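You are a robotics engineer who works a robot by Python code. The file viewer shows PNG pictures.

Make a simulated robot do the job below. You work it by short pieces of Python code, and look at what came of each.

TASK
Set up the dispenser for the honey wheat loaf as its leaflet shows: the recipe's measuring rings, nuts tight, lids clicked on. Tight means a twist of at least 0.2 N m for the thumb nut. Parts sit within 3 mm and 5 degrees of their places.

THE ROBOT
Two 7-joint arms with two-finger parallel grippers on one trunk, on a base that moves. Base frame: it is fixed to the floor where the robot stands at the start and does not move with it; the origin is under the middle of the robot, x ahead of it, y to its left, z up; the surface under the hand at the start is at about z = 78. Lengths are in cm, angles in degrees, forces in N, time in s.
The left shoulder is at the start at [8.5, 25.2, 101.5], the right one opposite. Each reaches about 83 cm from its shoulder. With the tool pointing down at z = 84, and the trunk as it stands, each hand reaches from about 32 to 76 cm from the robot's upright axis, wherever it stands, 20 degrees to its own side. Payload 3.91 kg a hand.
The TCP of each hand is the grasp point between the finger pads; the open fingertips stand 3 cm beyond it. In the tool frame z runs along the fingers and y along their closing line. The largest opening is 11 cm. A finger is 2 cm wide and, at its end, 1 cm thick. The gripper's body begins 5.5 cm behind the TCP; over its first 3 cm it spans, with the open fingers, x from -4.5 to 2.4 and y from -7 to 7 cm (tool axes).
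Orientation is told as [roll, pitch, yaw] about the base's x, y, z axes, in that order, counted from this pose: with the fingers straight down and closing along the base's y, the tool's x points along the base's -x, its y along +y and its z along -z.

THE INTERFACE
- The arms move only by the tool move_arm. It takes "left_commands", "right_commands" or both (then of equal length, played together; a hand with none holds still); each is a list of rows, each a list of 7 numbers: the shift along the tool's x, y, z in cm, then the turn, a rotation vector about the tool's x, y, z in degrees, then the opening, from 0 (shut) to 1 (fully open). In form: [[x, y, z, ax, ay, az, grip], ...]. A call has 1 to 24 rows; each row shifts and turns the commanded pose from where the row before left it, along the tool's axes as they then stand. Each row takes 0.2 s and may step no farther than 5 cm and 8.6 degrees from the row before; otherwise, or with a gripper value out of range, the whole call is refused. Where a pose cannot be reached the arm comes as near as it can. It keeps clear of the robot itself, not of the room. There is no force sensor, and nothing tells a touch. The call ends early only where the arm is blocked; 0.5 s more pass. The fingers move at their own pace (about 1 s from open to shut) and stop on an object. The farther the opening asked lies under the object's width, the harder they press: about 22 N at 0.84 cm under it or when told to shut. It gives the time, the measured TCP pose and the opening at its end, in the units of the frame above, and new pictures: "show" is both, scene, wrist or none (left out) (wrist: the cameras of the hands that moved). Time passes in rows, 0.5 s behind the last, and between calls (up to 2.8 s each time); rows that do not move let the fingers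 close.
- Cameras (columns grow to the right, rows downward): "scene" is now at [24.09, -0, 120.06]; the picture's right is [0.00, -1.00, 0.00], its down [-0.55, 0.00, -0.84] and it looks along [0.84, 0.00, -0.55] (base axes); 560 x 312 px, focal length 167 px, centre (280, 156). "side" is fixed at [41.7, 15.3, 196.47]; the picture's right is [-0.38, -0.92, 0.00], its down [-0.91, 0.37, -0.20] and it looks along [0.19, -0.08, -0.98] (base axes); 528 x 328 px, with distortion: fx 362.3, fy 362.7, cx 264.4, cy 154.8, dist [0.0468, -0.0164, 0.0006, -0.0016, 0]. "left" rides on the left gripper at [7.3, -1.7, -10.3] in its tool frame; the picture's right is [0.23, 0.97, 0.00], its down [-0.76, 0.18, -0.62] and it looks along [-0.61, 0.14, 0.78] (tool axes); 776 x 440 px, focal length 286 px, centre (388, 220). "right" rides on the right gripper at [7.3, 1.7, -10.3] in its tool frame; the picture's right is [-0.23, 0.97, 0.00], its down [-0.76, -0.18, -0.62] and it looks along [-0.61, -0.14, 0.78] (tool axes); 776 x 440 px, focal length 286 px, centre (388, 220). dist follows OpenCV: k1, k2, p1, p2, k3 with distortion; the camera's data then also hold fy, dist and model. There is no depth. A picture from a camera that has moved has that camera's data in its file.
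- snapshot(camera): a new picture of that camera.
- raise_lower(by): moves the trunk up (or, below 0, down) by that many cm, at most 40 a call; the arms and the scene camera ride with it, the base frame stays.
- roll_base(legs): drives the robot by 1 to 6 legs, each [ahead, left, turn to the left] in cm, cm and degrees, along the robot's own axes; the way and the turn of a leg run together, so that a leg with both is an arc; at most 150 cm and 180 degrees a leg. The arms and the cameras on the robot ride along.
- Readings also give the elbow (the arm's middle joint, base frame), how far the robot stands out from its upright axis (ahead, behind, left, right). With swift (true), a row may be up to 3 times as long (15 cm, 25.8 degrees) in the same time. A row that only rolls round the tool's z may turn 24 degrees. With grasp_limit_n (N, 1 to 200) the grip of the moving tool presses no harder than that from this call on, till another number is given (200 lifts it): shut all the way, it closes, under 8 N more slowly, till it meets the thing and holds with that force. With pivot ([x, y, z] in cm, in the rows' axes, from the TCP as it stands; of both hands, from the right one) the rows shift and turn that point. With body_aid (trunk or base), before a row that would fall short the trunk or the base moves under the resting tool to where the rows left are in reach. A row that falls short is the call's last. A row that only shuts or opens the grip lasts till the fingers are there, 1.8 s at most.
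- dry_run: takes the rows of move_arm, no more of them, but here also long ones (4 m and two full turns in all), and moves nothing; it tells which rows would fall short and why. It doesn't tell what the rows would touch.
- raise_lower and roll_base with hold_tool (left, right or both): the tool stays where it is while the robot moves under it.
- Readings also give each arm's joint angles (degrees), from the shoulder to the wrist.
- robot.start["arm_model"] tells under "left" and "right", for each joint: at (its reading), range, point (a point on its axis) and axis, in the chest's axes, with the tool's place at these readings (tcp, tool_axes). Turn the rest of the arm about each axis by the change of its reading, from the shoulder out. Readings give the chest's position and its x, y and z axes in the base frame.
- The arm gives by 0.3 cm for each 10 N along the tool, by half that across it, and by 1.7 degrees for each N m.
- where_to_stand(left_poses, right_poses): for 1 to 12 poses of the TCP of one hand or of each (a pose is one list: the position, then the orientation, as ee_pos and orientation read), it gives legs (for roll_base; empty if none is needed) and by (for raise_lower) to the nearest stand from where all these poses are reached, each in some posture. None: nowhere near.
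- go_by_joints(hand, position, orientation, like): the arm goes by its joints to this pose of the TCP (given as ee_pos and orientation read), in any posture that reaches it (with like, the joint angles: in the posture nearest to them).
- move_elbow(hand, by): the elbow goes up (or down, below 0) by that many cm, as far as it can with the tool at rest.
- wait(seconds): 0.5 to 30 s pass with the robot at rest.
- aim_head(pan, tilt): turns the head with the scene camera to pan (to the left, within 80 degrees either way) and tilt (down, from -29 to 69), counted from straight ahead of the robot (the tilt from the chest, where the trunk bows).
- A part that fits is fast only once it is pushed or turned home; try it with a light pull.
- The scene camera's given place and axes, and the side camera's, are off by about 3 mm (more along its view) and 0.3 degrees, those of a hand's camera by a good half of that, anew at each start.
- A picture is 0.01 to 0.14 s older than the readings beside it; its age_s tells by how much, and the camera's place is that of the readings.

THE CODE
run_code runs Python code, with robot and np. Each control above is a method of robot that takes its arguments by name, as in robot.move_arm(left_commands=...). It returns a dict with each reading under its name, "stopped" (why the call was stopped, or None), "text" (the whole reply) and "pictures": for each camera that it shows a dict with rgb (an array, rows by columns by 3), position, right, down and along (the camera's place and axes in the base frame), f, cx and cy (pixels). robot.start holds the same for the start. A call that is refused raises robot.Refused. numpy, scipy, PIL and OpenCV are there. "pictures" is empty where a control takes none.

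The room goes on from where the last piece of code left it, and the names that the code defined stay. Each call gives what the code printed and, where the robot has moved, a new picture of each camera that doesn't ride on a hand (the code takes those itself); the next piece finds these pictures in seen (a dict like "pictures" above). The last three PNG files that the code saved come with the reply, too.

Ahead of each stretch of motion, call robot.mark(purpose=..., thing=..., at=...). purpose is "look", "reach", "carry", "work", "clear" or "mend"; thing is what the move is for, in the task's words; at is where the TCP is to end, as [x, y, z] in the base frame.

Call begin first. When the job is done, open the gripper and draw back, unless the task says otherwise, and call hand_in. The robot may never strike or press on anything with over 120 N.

Request:
begin()

```text
The code runs in /workdir/runs/start0.
clock: 0.0
left_ee_pos: [35.69, 24.33, 114.98]
left_orientation: [0.0, 0.0, 0.2]
left_width: 11.0
left_joint angles: [24.4, 137.4, 50.8, 108.2, 145.3, -98.8, 49.7]
left_elbow: [14.92, 45.82, 126.95]
right_ee_pos: [42.44, -8.24, 117.03]
right_orientation: [0.1, -0.1, -0.1]
right_width: 11.0
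right_joint angles: [161.8, 20.4, -77.4, 84.9, -54.4, 115.2, -103.1]
right_elbow: [34.04, -34.08, 121.35]
trunk travel left (down, up): [-27.5, 23.9]
robot x, y, heading: [0.25, -0.21, -0.0]
stands out: [46.9, 31.9, 53.9, 41.2]
chest position: [6.81, 0.1, 102.65]
chest axes: [[0.82, 0.0, -0.5723], [0.0, 1.0, 0.0], [0.5723, 0.0, 0.82]]
head pan, tilt: [0.0, 33.1]
at 0 s; pictures: scene, side
```

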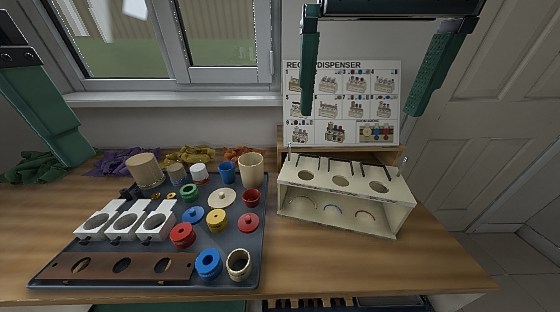

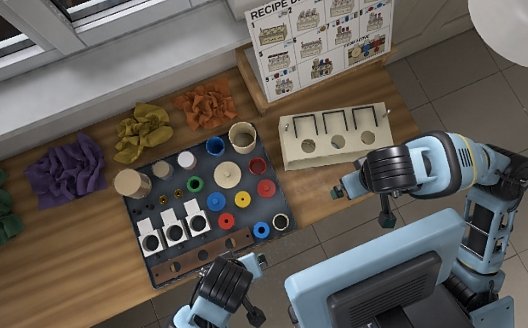

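```python
import os, json
from PIL import Image
print(os.getcwd(), os.listdir('.'))
print(robot.start.keys())
print({k:v for k,v in robot.start.items() if k not in('pictures',)})
P={}
for c in ['scene','side','left','right']:
    r=robot.snapshot(camera=c)
    print(r.keys())
    p=r['pictures'][c]; P[c]=p
    print(c,{k:v for k,v in p.items() if k!='rgb'})
Image.fromarray(P['left']['rgb']).save('left.png')
Image.fromarray(P['right']['rgb']).save('right.png')
Image.fromarray(P['scene']['rgb']).resize((1680,936),Image.LANCZOS).save('scene.png')
```

```text
/workdir/runs/start0 ['now.json', '.link', '.new', '.mark', '.shown', 'printed.txt', 'pics']
dict_keys(['stopped', 'text', 'clock', 'left_ee_pos', 'left_orientation', 'left_width', 'left_joint angles', 'left_elbow', 'right_ee_pos', 'right_orientation', 'right_width', 'right_joint angles', 'right_elbow', 'trunk travel left (down, up)', 'robot x, y, heading', 'stands out', 'chest position', 'chest axes', 'head pan, tilt', 'pictures', 'arm_model'])
{'stopped': None, 'text': 'clock: 0.0\nleft_ee_pos: [35.69, 24.33, 114.98]\nleft_orientation: [0.0, 0.0, 0.2]\nleft_width: 11.0\nleft_joint angles: [24.4, 137.4, 50.8, 108.2, 145.3, -98.8, 49.7]\nleft_elbow: [14.92, 45.82, 126.95]\nright_ee_pos: [42.44, -8.24, 117.03]\nright_orientation: [0.1, -0.1, -0.1]\nright_width: 11.0\nright_joint angles: [161.8, 20.4, -77.4, 84.9, -54.4, 115.2, -103.1]\nright_elbow: [34.04, -34.08, 121.35]\ntrunk travel left (down, up): [-27.5, 23.9]\nrobot x, y, heading: [0.25, -0.21, -0.0]\nstands out: [46.9, 31.9, 53.9, 41.2]\nchest position: [6.81, 0.1, 102.65]\nchest axes: [[0.82, 0.0, -0.5723], [0.0, 1.0, 0.0], [0.5723, 0.0, 0.82]]\nhead pan, tilt: [0.0, 33.1]', 'clock': 0.0, 'left_ee_pos': [35.69, 24.33, 114.98], 'left_orientation': [0.0, 0.0, 0.2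], 'left_width': 11.0, 'left_joint angles': [24.4, 137.4, 50.8, 108.2, 145.3, -98.8, 49.7], 'left_elbow': [14.92, 45.82, 126.95], 'right_ee_pos': [42.44, -8.24, 117.03], 'right_orientation': [0.1, -0.1, -0.1], 'right_width': 11.0, 'right_joint angles': [161.8, 20.4, -77.4, 84.9, -54.4, 115.2, -103.1], 'right_elbow': [34.04, -34.08, 121.35], 'trunk travel left (down, up)': [-27.5, 23.9], 'robot x, y, heading': [0.25, -0.21, -0.0], 'stands out': [46.9, 31.9, 53.9, 41.2], 'chest position': [6.81, 0.1, 102.65], 'chest axes': [[0.82, 0.0, -0.5723], [0.0, 1.0, 0.0], [0.5723, 0.0, 0.82]], 'head pan, tilt': [0.0, 33.1], 'arm_model': {'left': {'at': [24.43, 137.44, 50.77, 108.2, 145.34, -98.83, 49.75], 'range': [[-66.0, 170.0], [-23.0, 147.0], [-147.0, 147.0], [2.0, 144.0], [-164.0, 164.0], [-115.0, 115.0], [-172.0, 172.0]], 'point': [[2.0, 18.2, 0.0], [2.0, 25.2, 0.0], [-1.04, 31.95, 6.7], [-7.06, 46.0, 24.53], [-3.3, 39.99, 31.98], [5.81, 24.25, 42.26], [8.96, 24.25, 37.75]], 'axis': [[0.0, -1.0, 0.0], [0.9105, 0.0, 0.4136], [0.3046, -0.6764, -0.6706], [0.8822, 0.4658, -0.0691], [-0.4363, 0.7532, -0.4923], [-0.6248, -0.6473, -0.4366], [-0.5729, 0.0001, 0.8196]], 'slides': [False, False, False, False, False, False, False], 'tcp': [16.69, 24.25, 26.69], 'tool_axes': [[-0.8196, -0.0014, -0.5729], [-0.0011, 1.0, -0.0009], [0.5729, -0.0001, -0.8196]]}, 'right': {'at': [161.78, 20.37, -77.41, 84.92, -54.39, 115.16, -103.08], 'range': [[-66.0, 170.0], [-23.0, 147.0], [-147.0, 147.0], [2.0, 144.0], [-164.0, 164.0], [-115.0, 115.0], [-172.0, 172.0]], 'point': [[2.0, -18.2, 0.0], [2.0, -25.2, 0.0], [4.93, -28.68, 8.89], [11.46, -34.04, 30.81], [11.63, -26.67, 37.96], [10.07, -8.27, 47.74], [13.22, -8.26, 43.23]], 'axis': [[0.0, -1.0, 0.0], [0.9498, 0.0, -0.3127], [0.2932, -0.3481, 0.8904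], [-0.9507, -0.2043, 0.2332], [-0.0744, 0.8805, 0.4681], [-0.7983, 0.2288, -0.5572], [0.5726, 0.0013, -0.8198]], 'slides': [False, False, False, False, False, False, False], 'tcp': [20.95, -8.25, 32.17], 'tool_axes': [[-0.8198, 0.0026, -0.5726], [0.0014, 1.0, 0.0026], [0.5726, 0.0013, -0.8198]]}}}
dict_keys(['stopped', 'text', 'taken', 'pictures'])
scene {'position': array([ 24.09,  -0.  , 120.06]), 'right': array([ 0., -1.,  0.]), 'down': array([-0.5464,  0.    , -0.8376]), 'along': array([ 0.8376,  0.    , -0.5464]), 'f': 167.3, 'cx': 280.0, 'cy': 156.0, 'age_s': 0.036}
dict_keys(['stopped', 'text', 'taken', 'pictures'])
side {'position': array([ 41.7 ,  15.3 , 196.47]), 'right': array([-0.3819, -0.9242,  0.    ]), 'down': array([-0.9052,  0.3741, -0.2016]), 'along': array([ 0.1863, -0.077 , -0.9795]), 'f': 362.3, 'cx': 264.4, 'cy': 154.8, 'fy': 362.7, 'dist': array([ 0.0468, -0.0164,  0.0006, -0.0016,  0.    ]), 'model': 'radial', 'age_s': 0.105}
dict_keys(['stopped', 'text', 'taken', 'pictures'])
left {'position': array([ 28.45,  22.46, 125.32]), 'right': array([-2.295e-01,  9.733e-01, -7.000e-04]), 'down': array([0.7604, 0.1797, 0.6242]), 'along': array([ 0.6076,  0.1426, -0.7813]), 'f': 286.0, 'cx': 388.0, 'cy': 220.0, 'age_s': 0.035}
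dict_keys(['stopped', 'text', 'taken', 'pictures'])
right {'position': array([ 35.11,  -6.52, 127.41]), 'right': array([0.2306, 0.9731, 0.0011]), 'down': array([ 0.7603, -0.1809,  0.6239]), 'along': array([ 0.6073, -0.143 , -0.7815]), 'f': 286.0, 'cx': 388.0, 'cy': 220.0, 'age_s': 0.044}
at 0 s; pictures: left.png, right.png, scene.png
```

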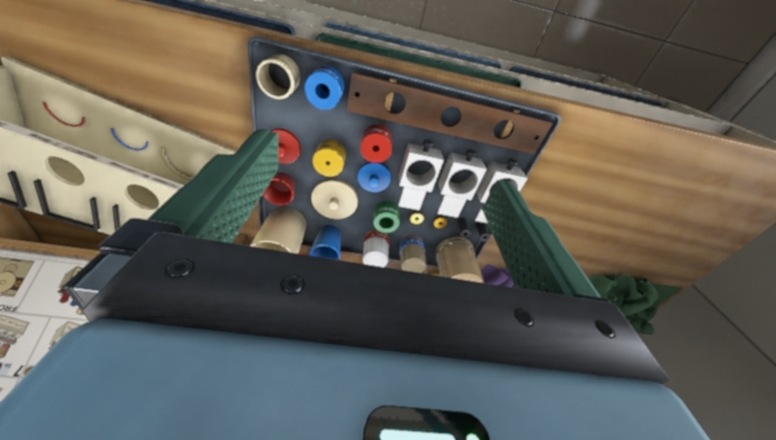

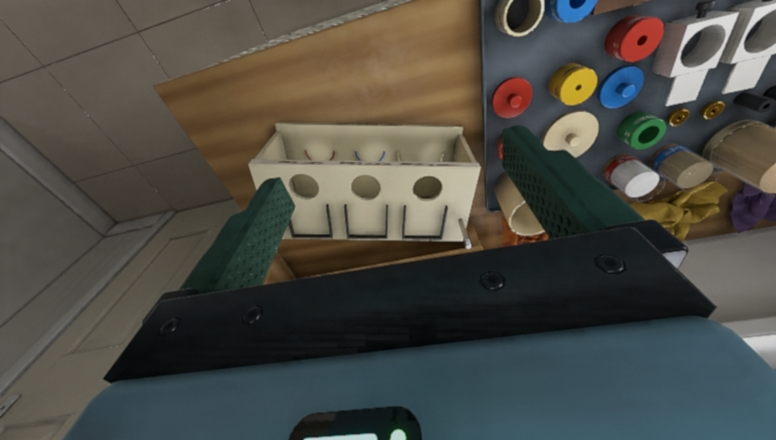

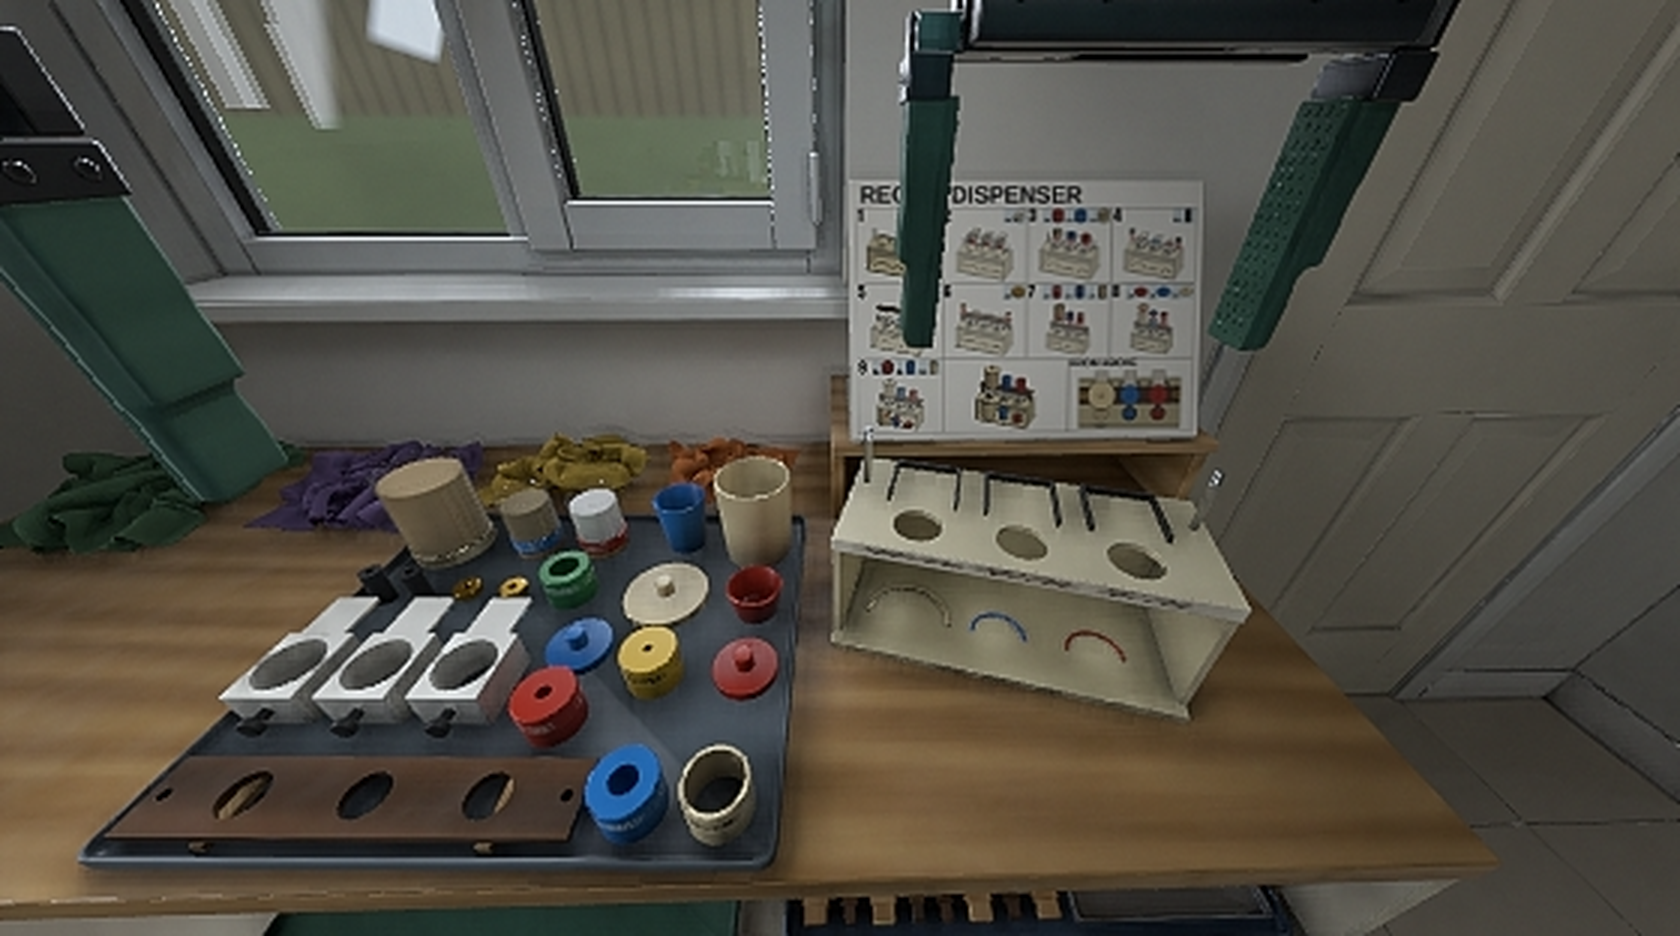

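```python
def avg(c,n=6):
    ims=[];
    for i in range(n):
        p=robot.snapshot(camera=c)['pictures'][c]; ims.append(p['rgb'].astype(float))
    p=dict(p); p['rgb']=np.clip(np.mean(ims,0),0,255).astype(np.uint8); return p
def crop(p,box,s,name):
    im=Image.fromarray(p['rgb'] if isinstance(p,dict) else p).crop(box)
    im=im.resize((int(im.width*s),int(im.height*s)),Image.BICUBIC); im.save(name); return im
S0=avg('scene'); D0=avg('side'); L0=avg('left'); R0=avg('right')
crop(D0,(230,0,410,120),8,'a.png')
crop(D0,(100,90,420,300),5,'b.png')
crop(S0,(275,50,415,155),10,'c.png')
print(os.listdir('pics'))
```

```text
['001_scene.png', '012_side.png', '028_right.json', '014_side.png', '005_right.png', '009_scene.png', '000_scene.png', '003_side.png', '010_scene.png', '000_left.json', '011_scene.png', '006_scene.png', '000_left.png', '009_scene.json', '002_scene.png', '007_scene.png', '015_side.png', '011_scene.json', '017_side.png', '015_side.json', '005_right.json', '021_left.json', '029_right.json', '000_scene.json', '020_left.png', '004_left.json', '004_left.png', '029_right.png', '013_side.json', '001_side.png', '001_side.json', '003_side.json', '028_right.png', '018_left.png', '016_side.json', '026_right.json', '000_right.png', '023_left.json', '020_left.json', '023_left.png', '024_right.png', '006_scene.json', '016_side.png', '018_left.json', '022_left.json', '026_right.png', '007_scene.json', '025_right.json', '008_scene.png', '019_left.json', '017_side.json', '014_side.json', '012_side.json', '019_left.png', '010_scene.json', '002_scene.json', '000_side.json', '027_right.json', '022_left.png', '024_right.json', '008_scene.json', '027_right.png', '021_left.png', '013_side.png', '001_scene.json', '025_right.png', '000_right.json', '000_side.png']
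at 0 s; pictures: a.png, b.png, c.png
```

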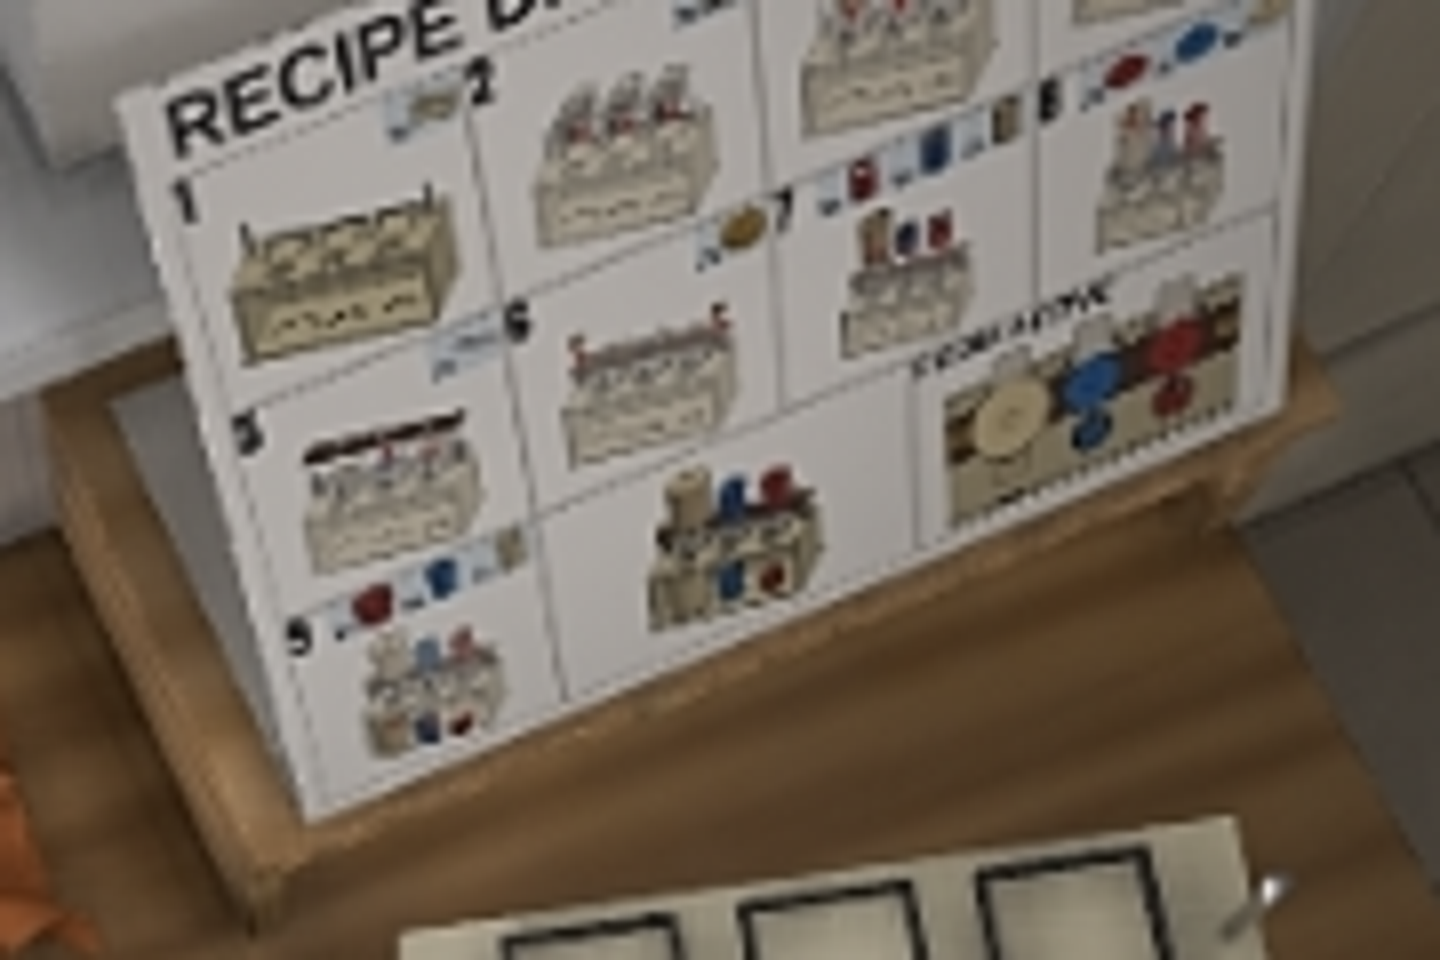

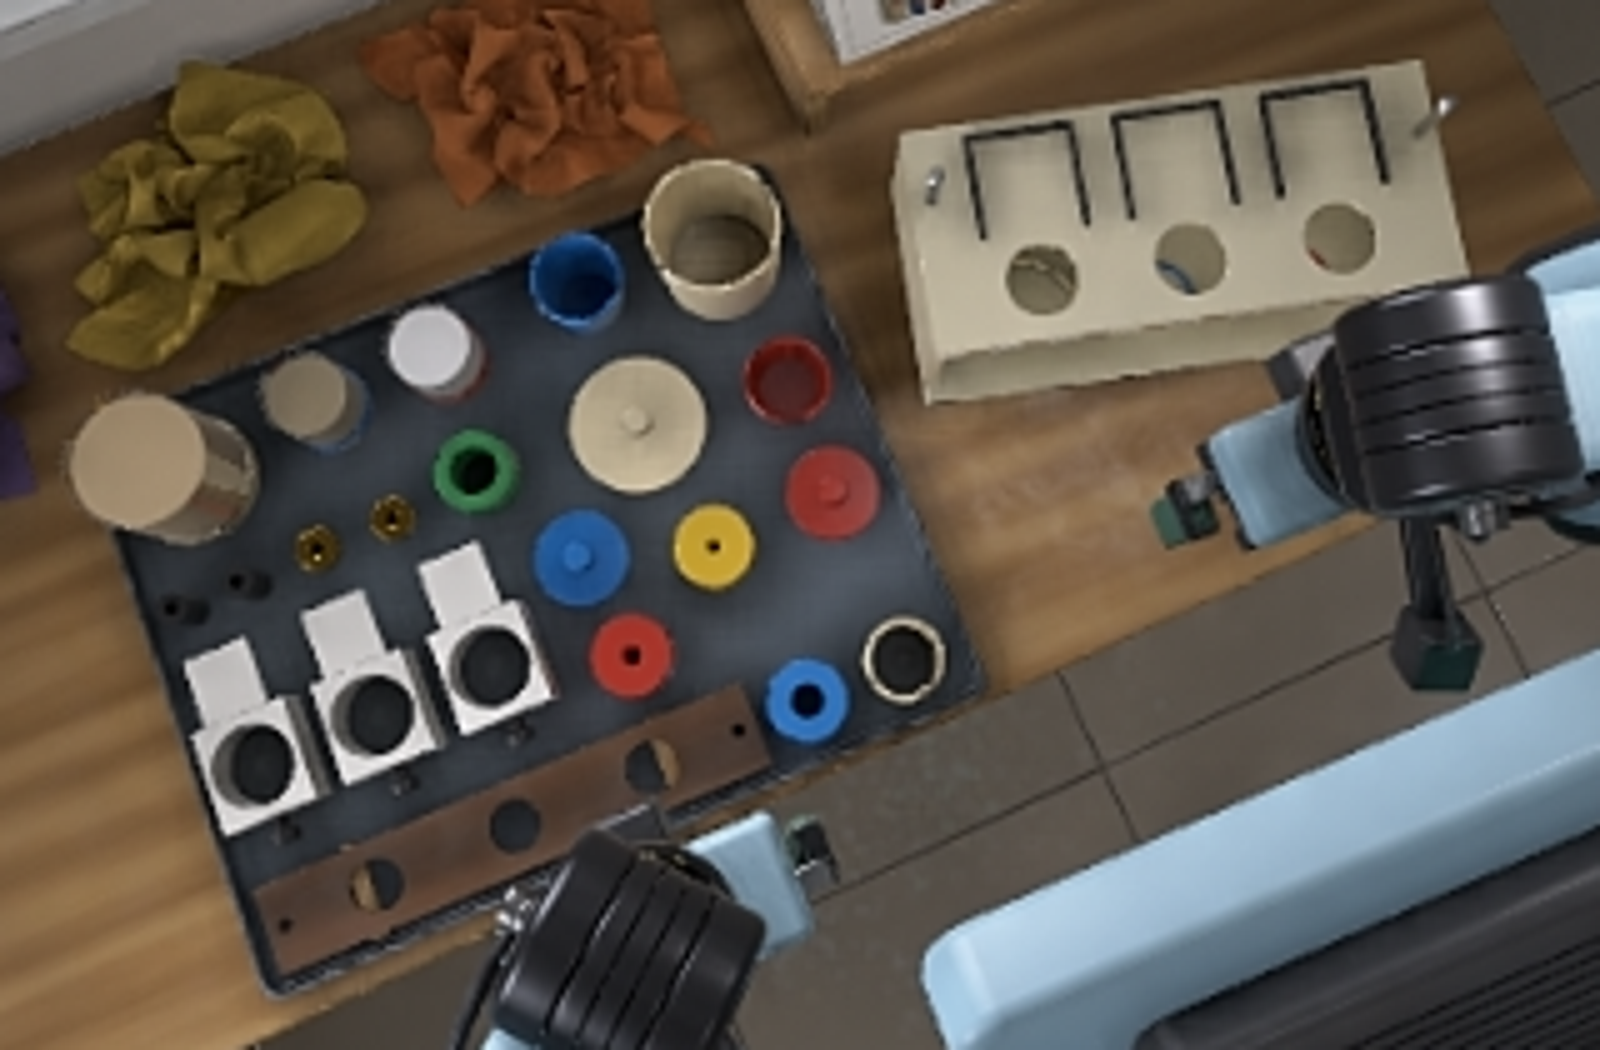

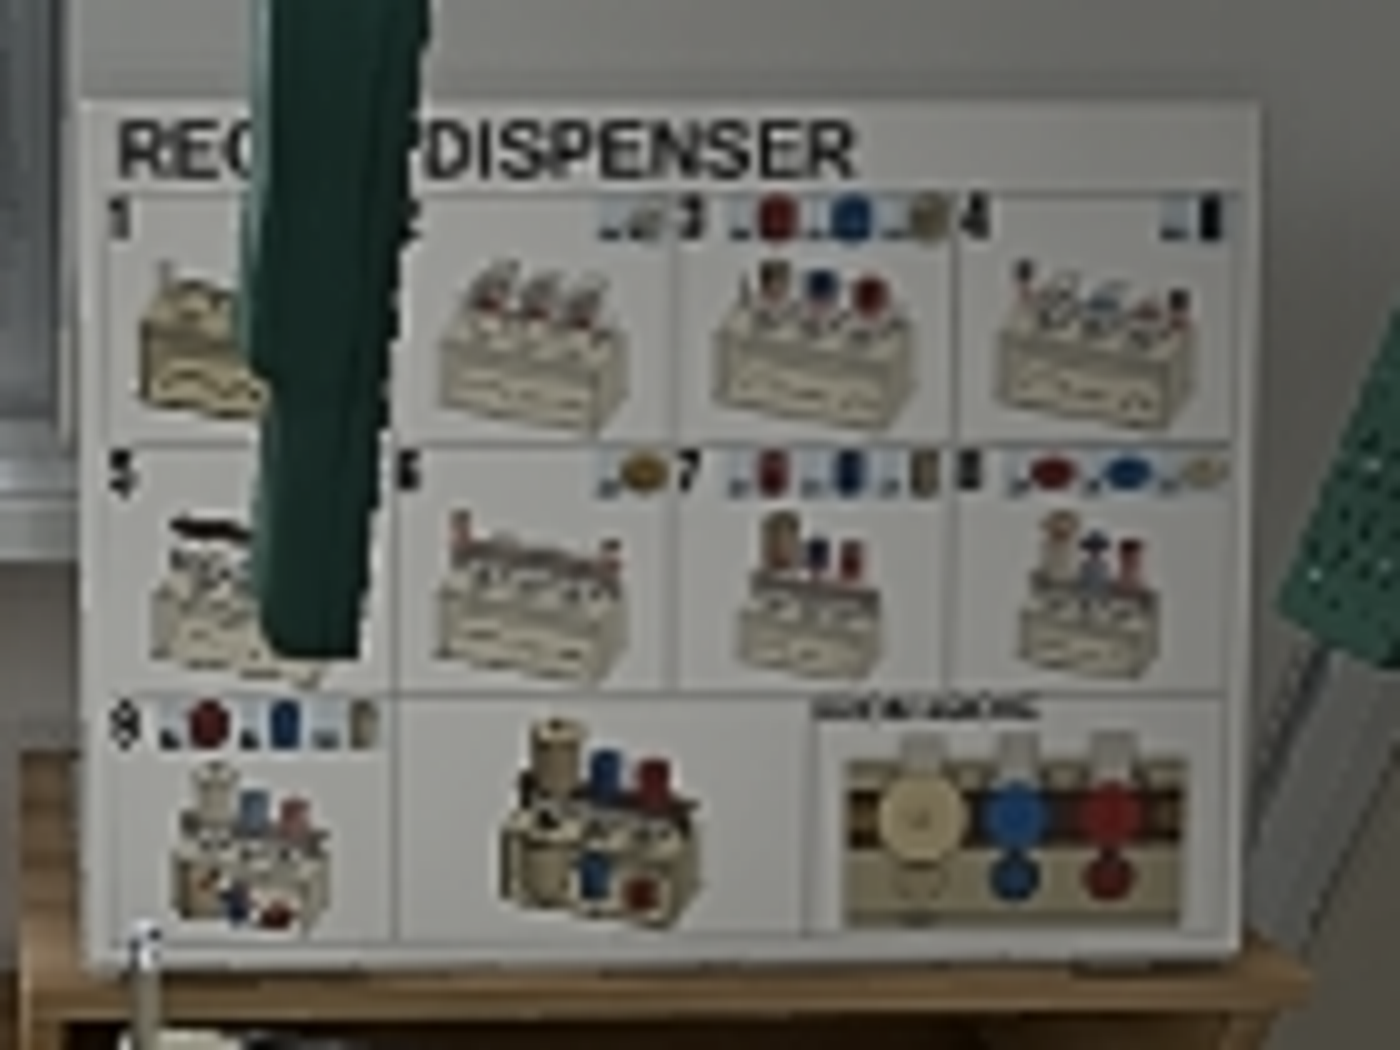

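```python
import cv2
from scipy.spatial.transform import Rotation as Rot
from scipy.optimize import least_squares
from PIL import ImageDraw
np.set_printoptions(precision=2,suppress=True,linewidth=160)
def camR(p):
    M=np.array([p['right'],p['down'],p['along']],float)
    U,_,Vt=np.linalg.svd(M); return U@Vt
def proj(p,X):
    X=np.atleast_2d(np.array(X,float)); c=(X-p['position'])@camR(p).T
    x=c[:,0]/c[:,2]; y=c[:,1]/c[:,2]
    if 'dist' in p:
        k1,k2,p1,p2,k3=p['dist']; r2=x*x+y*y; k=1+k1*r2+k2*r2*r2+k3*r2**3
        x,y=x*k+2*p1*x*y+p2*(r2+2*x*x), y*k+p1*(r2+2*y*y)+2*p2*x*y
    return np.stack([p['f']*x+p['cx'],p.get('fy',p['f'])*y+p['cy']],1)
def ray(p,uv):
    x=(uv[0]-p['cx'])/p['f']; y=(uv[1]-p['cy'])/p.get('fy',p['f'])
    if 'dist' in p:
        x,y=cv2.undistortPoints(np.array([[[x,y]]],float),np.eye(3),np.array(p['dist']))[0,0]
    d=np.array([x,y,1.])@camR(p); return d/np.linalg.norm(d)
def hit(p,uv,z):
    d=ray(p,uv); return p['position']+d*(z-p['position'][2])/d[2]
def tri(obs):
    A=np.zeros((3,3)); b=np.zeros(3)
    for p,uv in obs:
        d=ray(p,uv); M=np.eye(3)-np.outer(d,d); w=(p['f']/np.linalg.norm(p['position']-[55,0,82]))**2
        A+=w*M; b+=w*M@p['position']
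    X=np.linalg.solve(A,b)
    return X,[np.round(proj(p,X)[0]-uv,1).tolist() for p,uv in obs]
crop(S0,(20,140,280,300),6,'a.png')
crop(S0,(265,135,425,250),10,'b.png')
crop(L0,(235,25,575,290),5,'c.png')
```

```text
at 0 s; pictures: a.png, b.png, c.png
```

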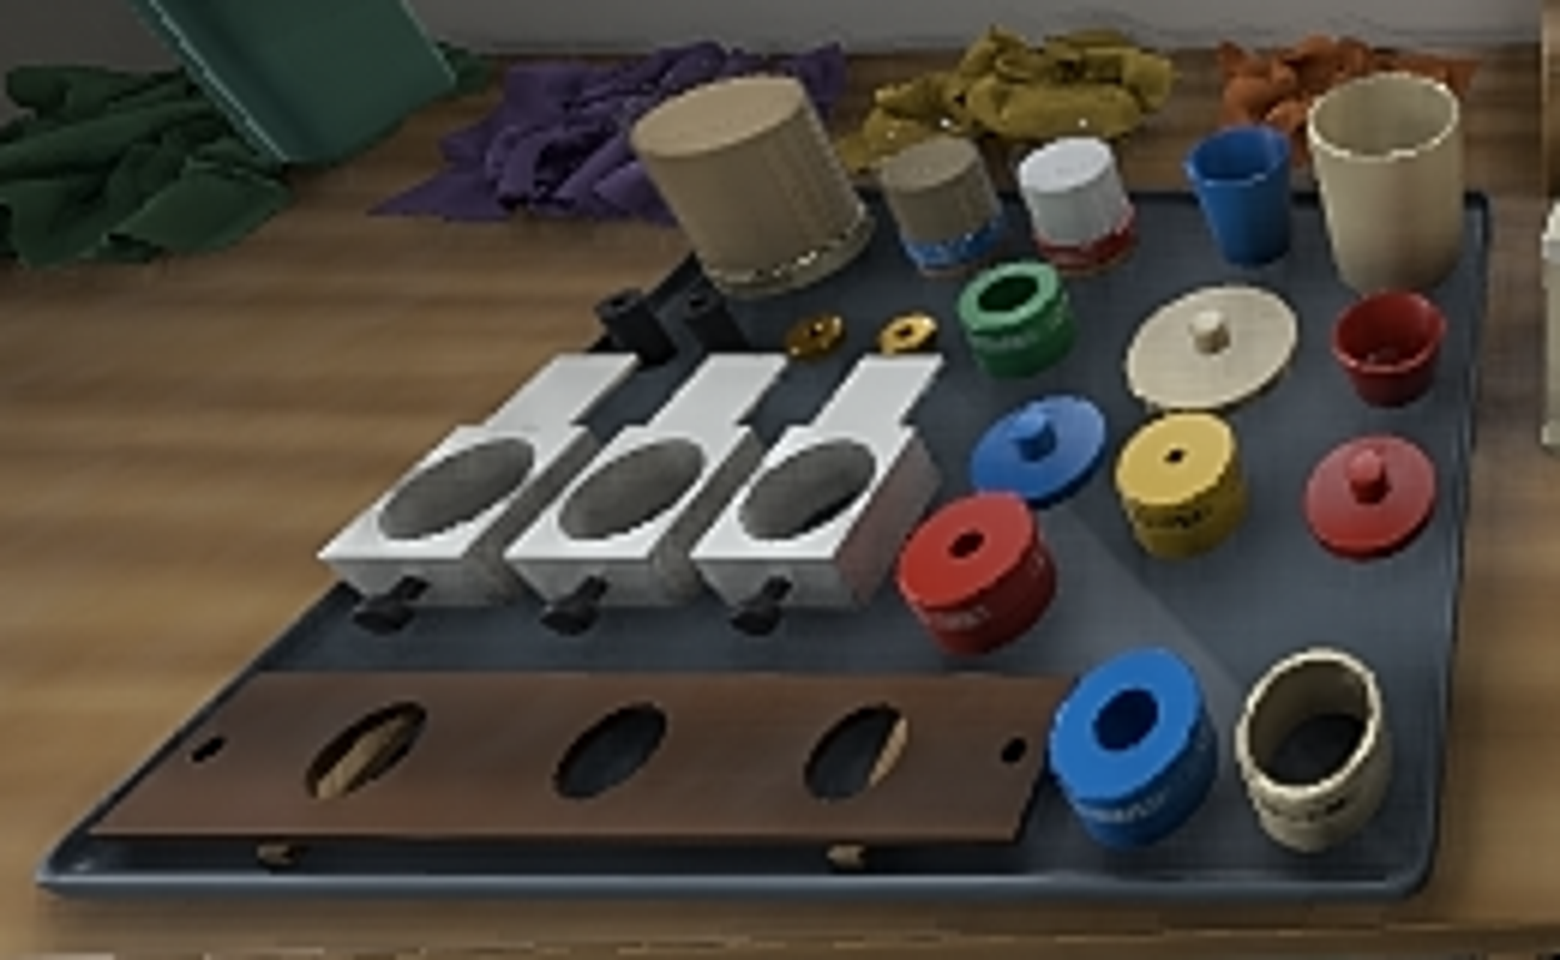

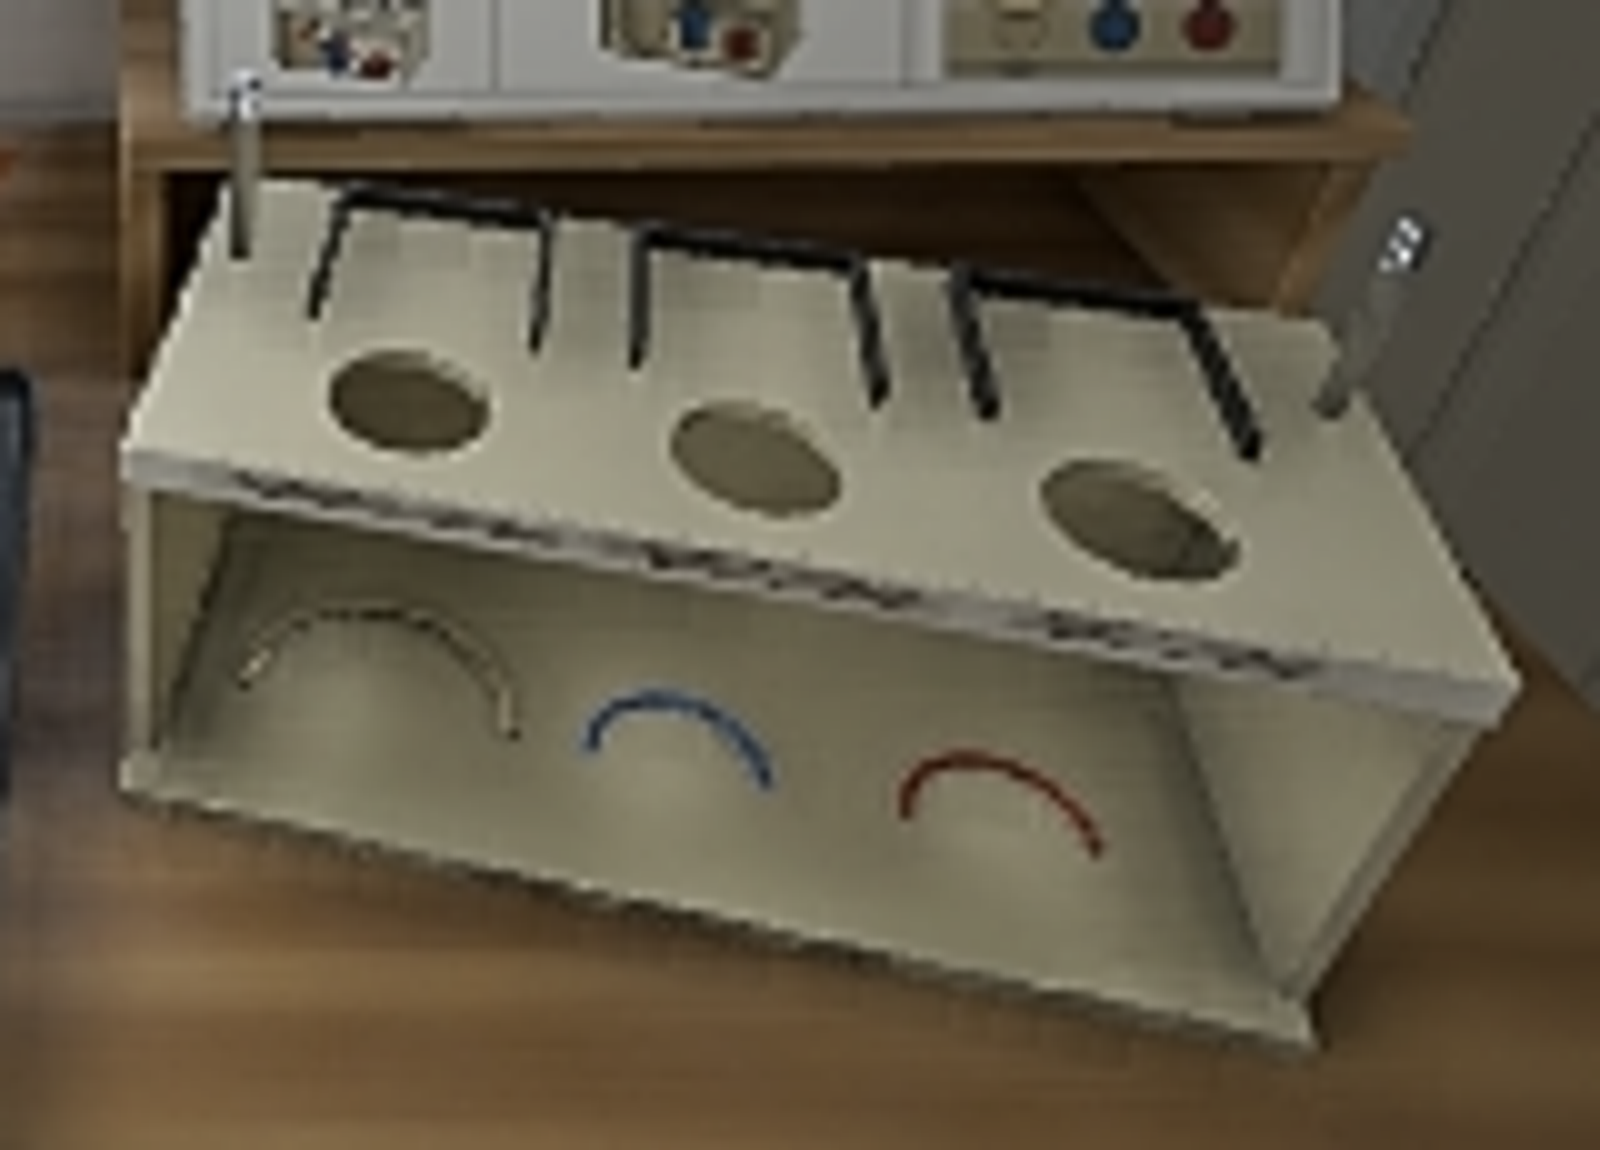

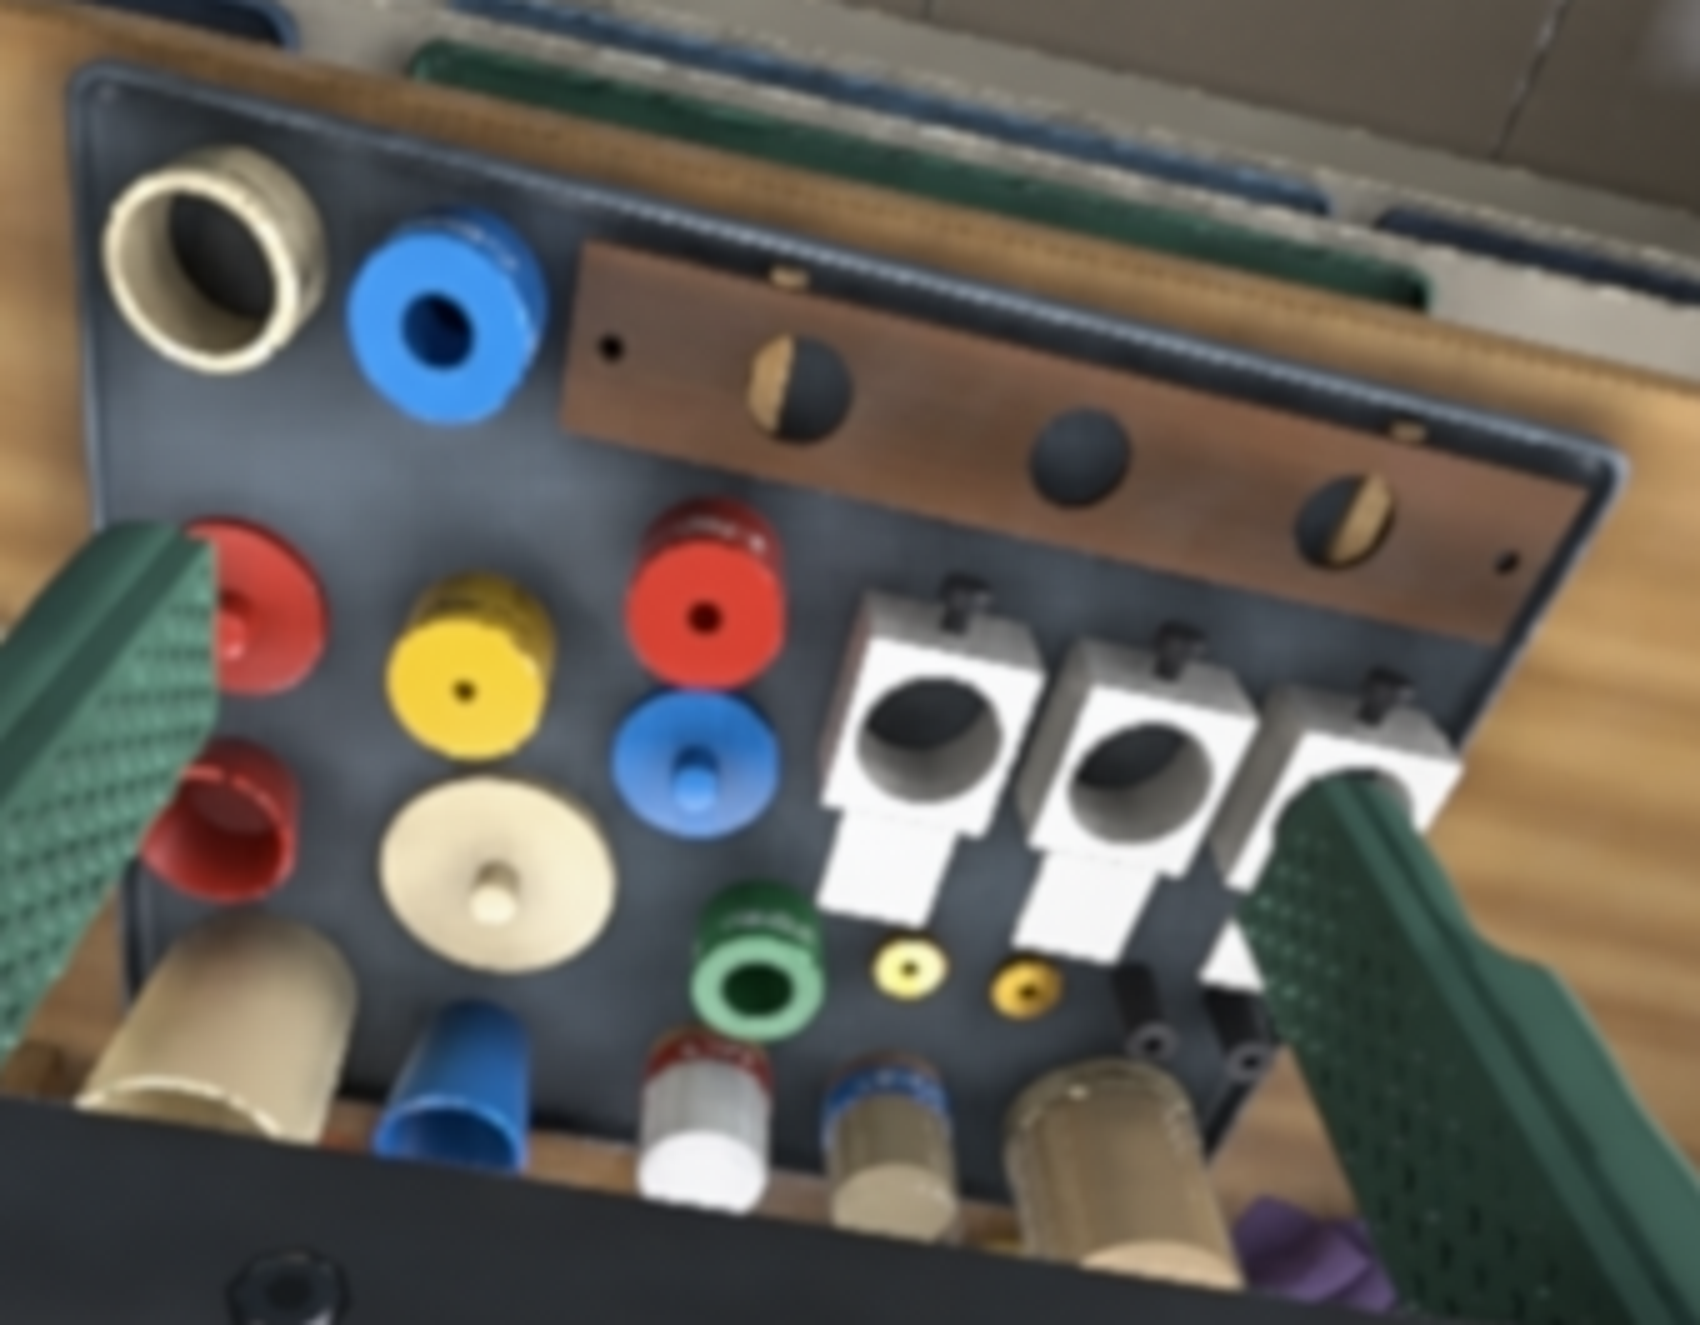

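```python
Lc=lambda x,y:(L0,(235+x/5,25+y/5))
Dc=lambda x,y:(D0,(100+x/5,90+y/5))
Sa=lambda x,y:(S0,(20+x/6,140+y/6))
Sb=lambda x,y:(S0,(265+x/10,135+y/10))
Rr=lambda x,y:(R0,(x,y))
F={
'ring_cream':[Lc(203,270),Dc(902,660),Sa(1310,735)],
'ring_blue':[Lc(437,330),Dc(806,702),Sa(1126,719)],
'ring_red':[Lc(705,618),Dc(631,656),Sa(966,544)],
'ring_yel':[Lc(464,691),Dc(713,546),Sa(1176,457)],
'ring_green':[Lc(757,988),Dc(473,471),Sa(1009,294)],
'slideA':[Lc(929,739),Dc(488,665),Sa(807,489)],
'slideB':[Lc(1140,782),Dc(369,714),Sa(630,489)],
'slideC':[Dc(251,763),Sa(456,489)],
'plate_hR':[Lc(610,348),Dc(738,730),Sa(1014,749)],
'plate_hL':[Lc(1508,562),Dc(285,925),Sa(207,749)],
'plate_mid':[Lc(1080,457),Dc(514,825),Sa(611,750)],
'nutA':[Lc(909,968),Dc(392,517),Sa(908,331)],
'nutB':[Lc(1027,990),Dc(316,548),Sa(817,332)],
'spA':[Lc(1151,1044),Dc(237,582),Sa(703,299)],
'spB':[Lc(1247,1060),Dc(172,608),Sa(619,299)],
'lid_blue':[Lc(695,792),Dc(577,556),Sa(1033,424)],
'lid_cream':[Lc(492,905),Dc(634,421),Sa(1208,321)],
'lid_red':[Lc(228,640),Dc(833,490),Sa(1368,462)],
'hop_red':[Lc(700,1172),Dc(430,348),Sa(1066,165)],
'hop_blue':[Lc(892,1200),Dc(304,393),Sa(928,165)],
'hop_cream':[Dc(137,462),Sa(716,115)],
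'cup_blue':[Dc(576,281),Sa(1239,153)],
'cup_cream':[Dc(712,222),Sa(1385,115)],
'cup_red':[Dc(787,380),Sa(1389,327),Lc(218,835)],
'hole1':[Dc(1041,280),Sb(409,401),Rr(428,187)],
'hole2':[Dc(1190,259),Sb(756,459),Rr(366,187)],
'hole3':[Dc(1339,238),Sb(1140,520),Rr(305,186)],
'stud1top':[Dc(934,181),Sb(244,92),Rr(468,245)],
'stud2top':[Dc(1445,106),Sb(1408,235)],
'stud1base':[Dc(931,200),Sb(240,255),Rr(461,221)],
'stud2base':[Dc(1418,131),Sb(1330,410)],
'topFL':[Dc(921,361),Sb(122,445),Rr(481,164)],
'topFR':[Sb(1522,682),Rr(250,161)],
'topBL':[Dc(901,133),Sb(222,180)],
'topBR':[Dc(1422,61),Sb(1325,322)],
'botFL':[Dc(926,402),Sb(122,780),Rr(463,127)],
'botFR':[Sb(1315,1035),Rr(277,123)],
}
X0={}
for k,o in F.items():
    X,e=tri(o); X0[k]=X; print(k,X,e)
a=lambda x,y:(D0,(230+x/8,y/8)); c=lambda x,y:(S0,(275+x/10,50+y/10))
print('leaf BL',tri([a(310,820),c(88,968)]));print('leaf TL',tri([a(115,95),c(82,100)]));print('leaf BR',tri([a(1285,408),c(1240,955)]))
crop(R0,(240,110,500,260),6,'a.png')
```

```text
ring_cream [41.74  9.2  80.91] [[1.0, 1.1], [1.9, -0.1], [-0.9, 0.6]]
ring_blue [41.78 15.85 81.34] [[0.4, 1.6], [1.4, -0.3], [-1.4, 2.0]]
ring_red [48.75 25.14 81.15] [[-0.2, 0.8], [0.5, -0.6], [-1.3, 1.6]]
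ring_yel [53.12 17.72 81.25] [[0.1, 0.5], [0.9, -0.8], [-1.1, 1.0]]
ring_green [63.56 30.28 81.18] [[-0.5, 0.2], [0.2, -1.0], [-1.4, 0.9]]
slideA [51.63 33.76 80.73] [[-0.5, 0.9], [0.1, -0.2], [-1.3, 1.7]]
slideB [51.61 41.67 80.7 ] [[-0.7, 1.0], [-0.1, 0.1], [-1.5, 1.8]]
slideC [51.75 49.04 81.15] [[0.1, -0.5], [-0.7, 0.3]]
plate_hR [41.87 20.66 78.77] [[0.0, 1.5], [0.9, -0.2], [-1.3, 2.3]]
plate_hL [41.74 51.16 78.78] [[-1.8, 1.4], [-0.5, 0.6], [-3.7, 2.9]]
plate_mid [41.85 36.03 78.43] [[-0.8, 1.7], [0.2, 0.3], [-2.0, 2.9]]
nutA [63.25 36.63 78.51] [[-0.8, 0.4], [-0.2, -0.7], [-1.7, 1.3]]
nutB [63.3  41.84 78.4 ] [[-1.0, 0.3], [-0.3, -0.8], [-2.1, 1.2]]
spA [62.62 46.42 81.45] [[-1.3, 0.4], [-0.5, -0.8], [-2.7, 1.5]]
spB [62.5  50.61 81.56] [[-1.2, 0.7], [-0.4, -0.4], [-2.3, 1.6]]
lid_blue [56.21 26.21 79.59] [[-0.5, 0.2], [0.2, -1.1], [-1.6, 1.1]]
lid_cream [62.84 19.51 79.92] [[-0.2, 0.1], [0.7, -1.1], [-1.4, 0.8]]
lid_red [53.77  9.39 79.91] [[-0.6, 0.2], [0.4, -1.0], [-1.6, 1.2]]
hop_red [71.37 29.67 84.07] [[-0.5, 0.1], [0.3, -1.1], [-1.4, 0.7]]
hop_blue [71.68 38.06 83.69] [[-0.6, 0.4], [0.1, -0.7], [-1.3, 1.0]]
hop_cream [70.29 47.37 88.53] [[0.6, -1.1], [-1.0, 0.3]]
cup_blue [71.65 19.33 84.87] [[1.2, -1.2], [-1.3, 0.4]]
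cup_cream [70.97 10.22 88.09] [[1.0, -0.8], [-1.0, 0.3]]
cup_red [61.28  9.37 80.96] [[0.8, -0.9], [-1.3, 1.1], [-0.4, 0.5]]
hole1 [58.75 -6.17 91.15] [[0.9, 1.3], [-2.9, 0.6], [-1.4, 1.4]]
hole2 [ 56.68 -15.08  90.94] [[1.1, 0.8], [-2.2, 0.6], [-0.7, 0.9]]
hole3 [ 54.39 -23.84  90.99] [[1.3, 0.9], [-2.3, 0.6], [-0.5, 0.9]]
stud1top [65.86 -1.95 97.03] [[1.2, -0.5], [-2.6, -0.6], [-1.2, -0.3]]
stud2top [ 58.58 -30.81  96.85] [[1.6, 0.1], [-1.8, -0.1]]
stud1base [66.06 -1.95 91.3 ] [[0.3, 0.5], [-2.6, -0.7], [-1.8, 0.1]]
stud2base [ 58.79 -31.25  91.07] [[1.4, 0.1], [-1.6, -0.2]]
topFL [57.01  1.78 90.81] [[2.6, 0.6], [-4.0, 1.5], [-1.1, 2.0]]
topFR [ 47.98 -28.45  92.77] [[-0.9, -0.2], [-0.4, -0.1]]
topBL [70.99 -2.22 90.61] [[0.6, -0.3], [-0.5, 0.1]]
topBR [ 62.71 -33.44  91.05] [[1.4, 0.1], [-1.4, -0.1]]
botFL [56.03  1.64 79.02] [[1.0, 1.5], [-2.8, 0.6], [-1.3, 1.7]]
botFR [ 47.11 -27.87  81.38] [[-1.1, -0.4], [-0.5, -0.2]]
leaf BL (array([76.86, -1.07, 89.56]), [[1.1, -0.6], [-0.9, 0.2]])
leaf TL (array([ 91.88,  -0.68, 116.1 ]), [[2.0, -1.0], [-1.3, 0.3]])
leaf BR (array([ 77.58, -43.28,  89.77]), [[1.2, 0.0], [-1.0, -0.0]])
at 0 s; pictures: a.png
```

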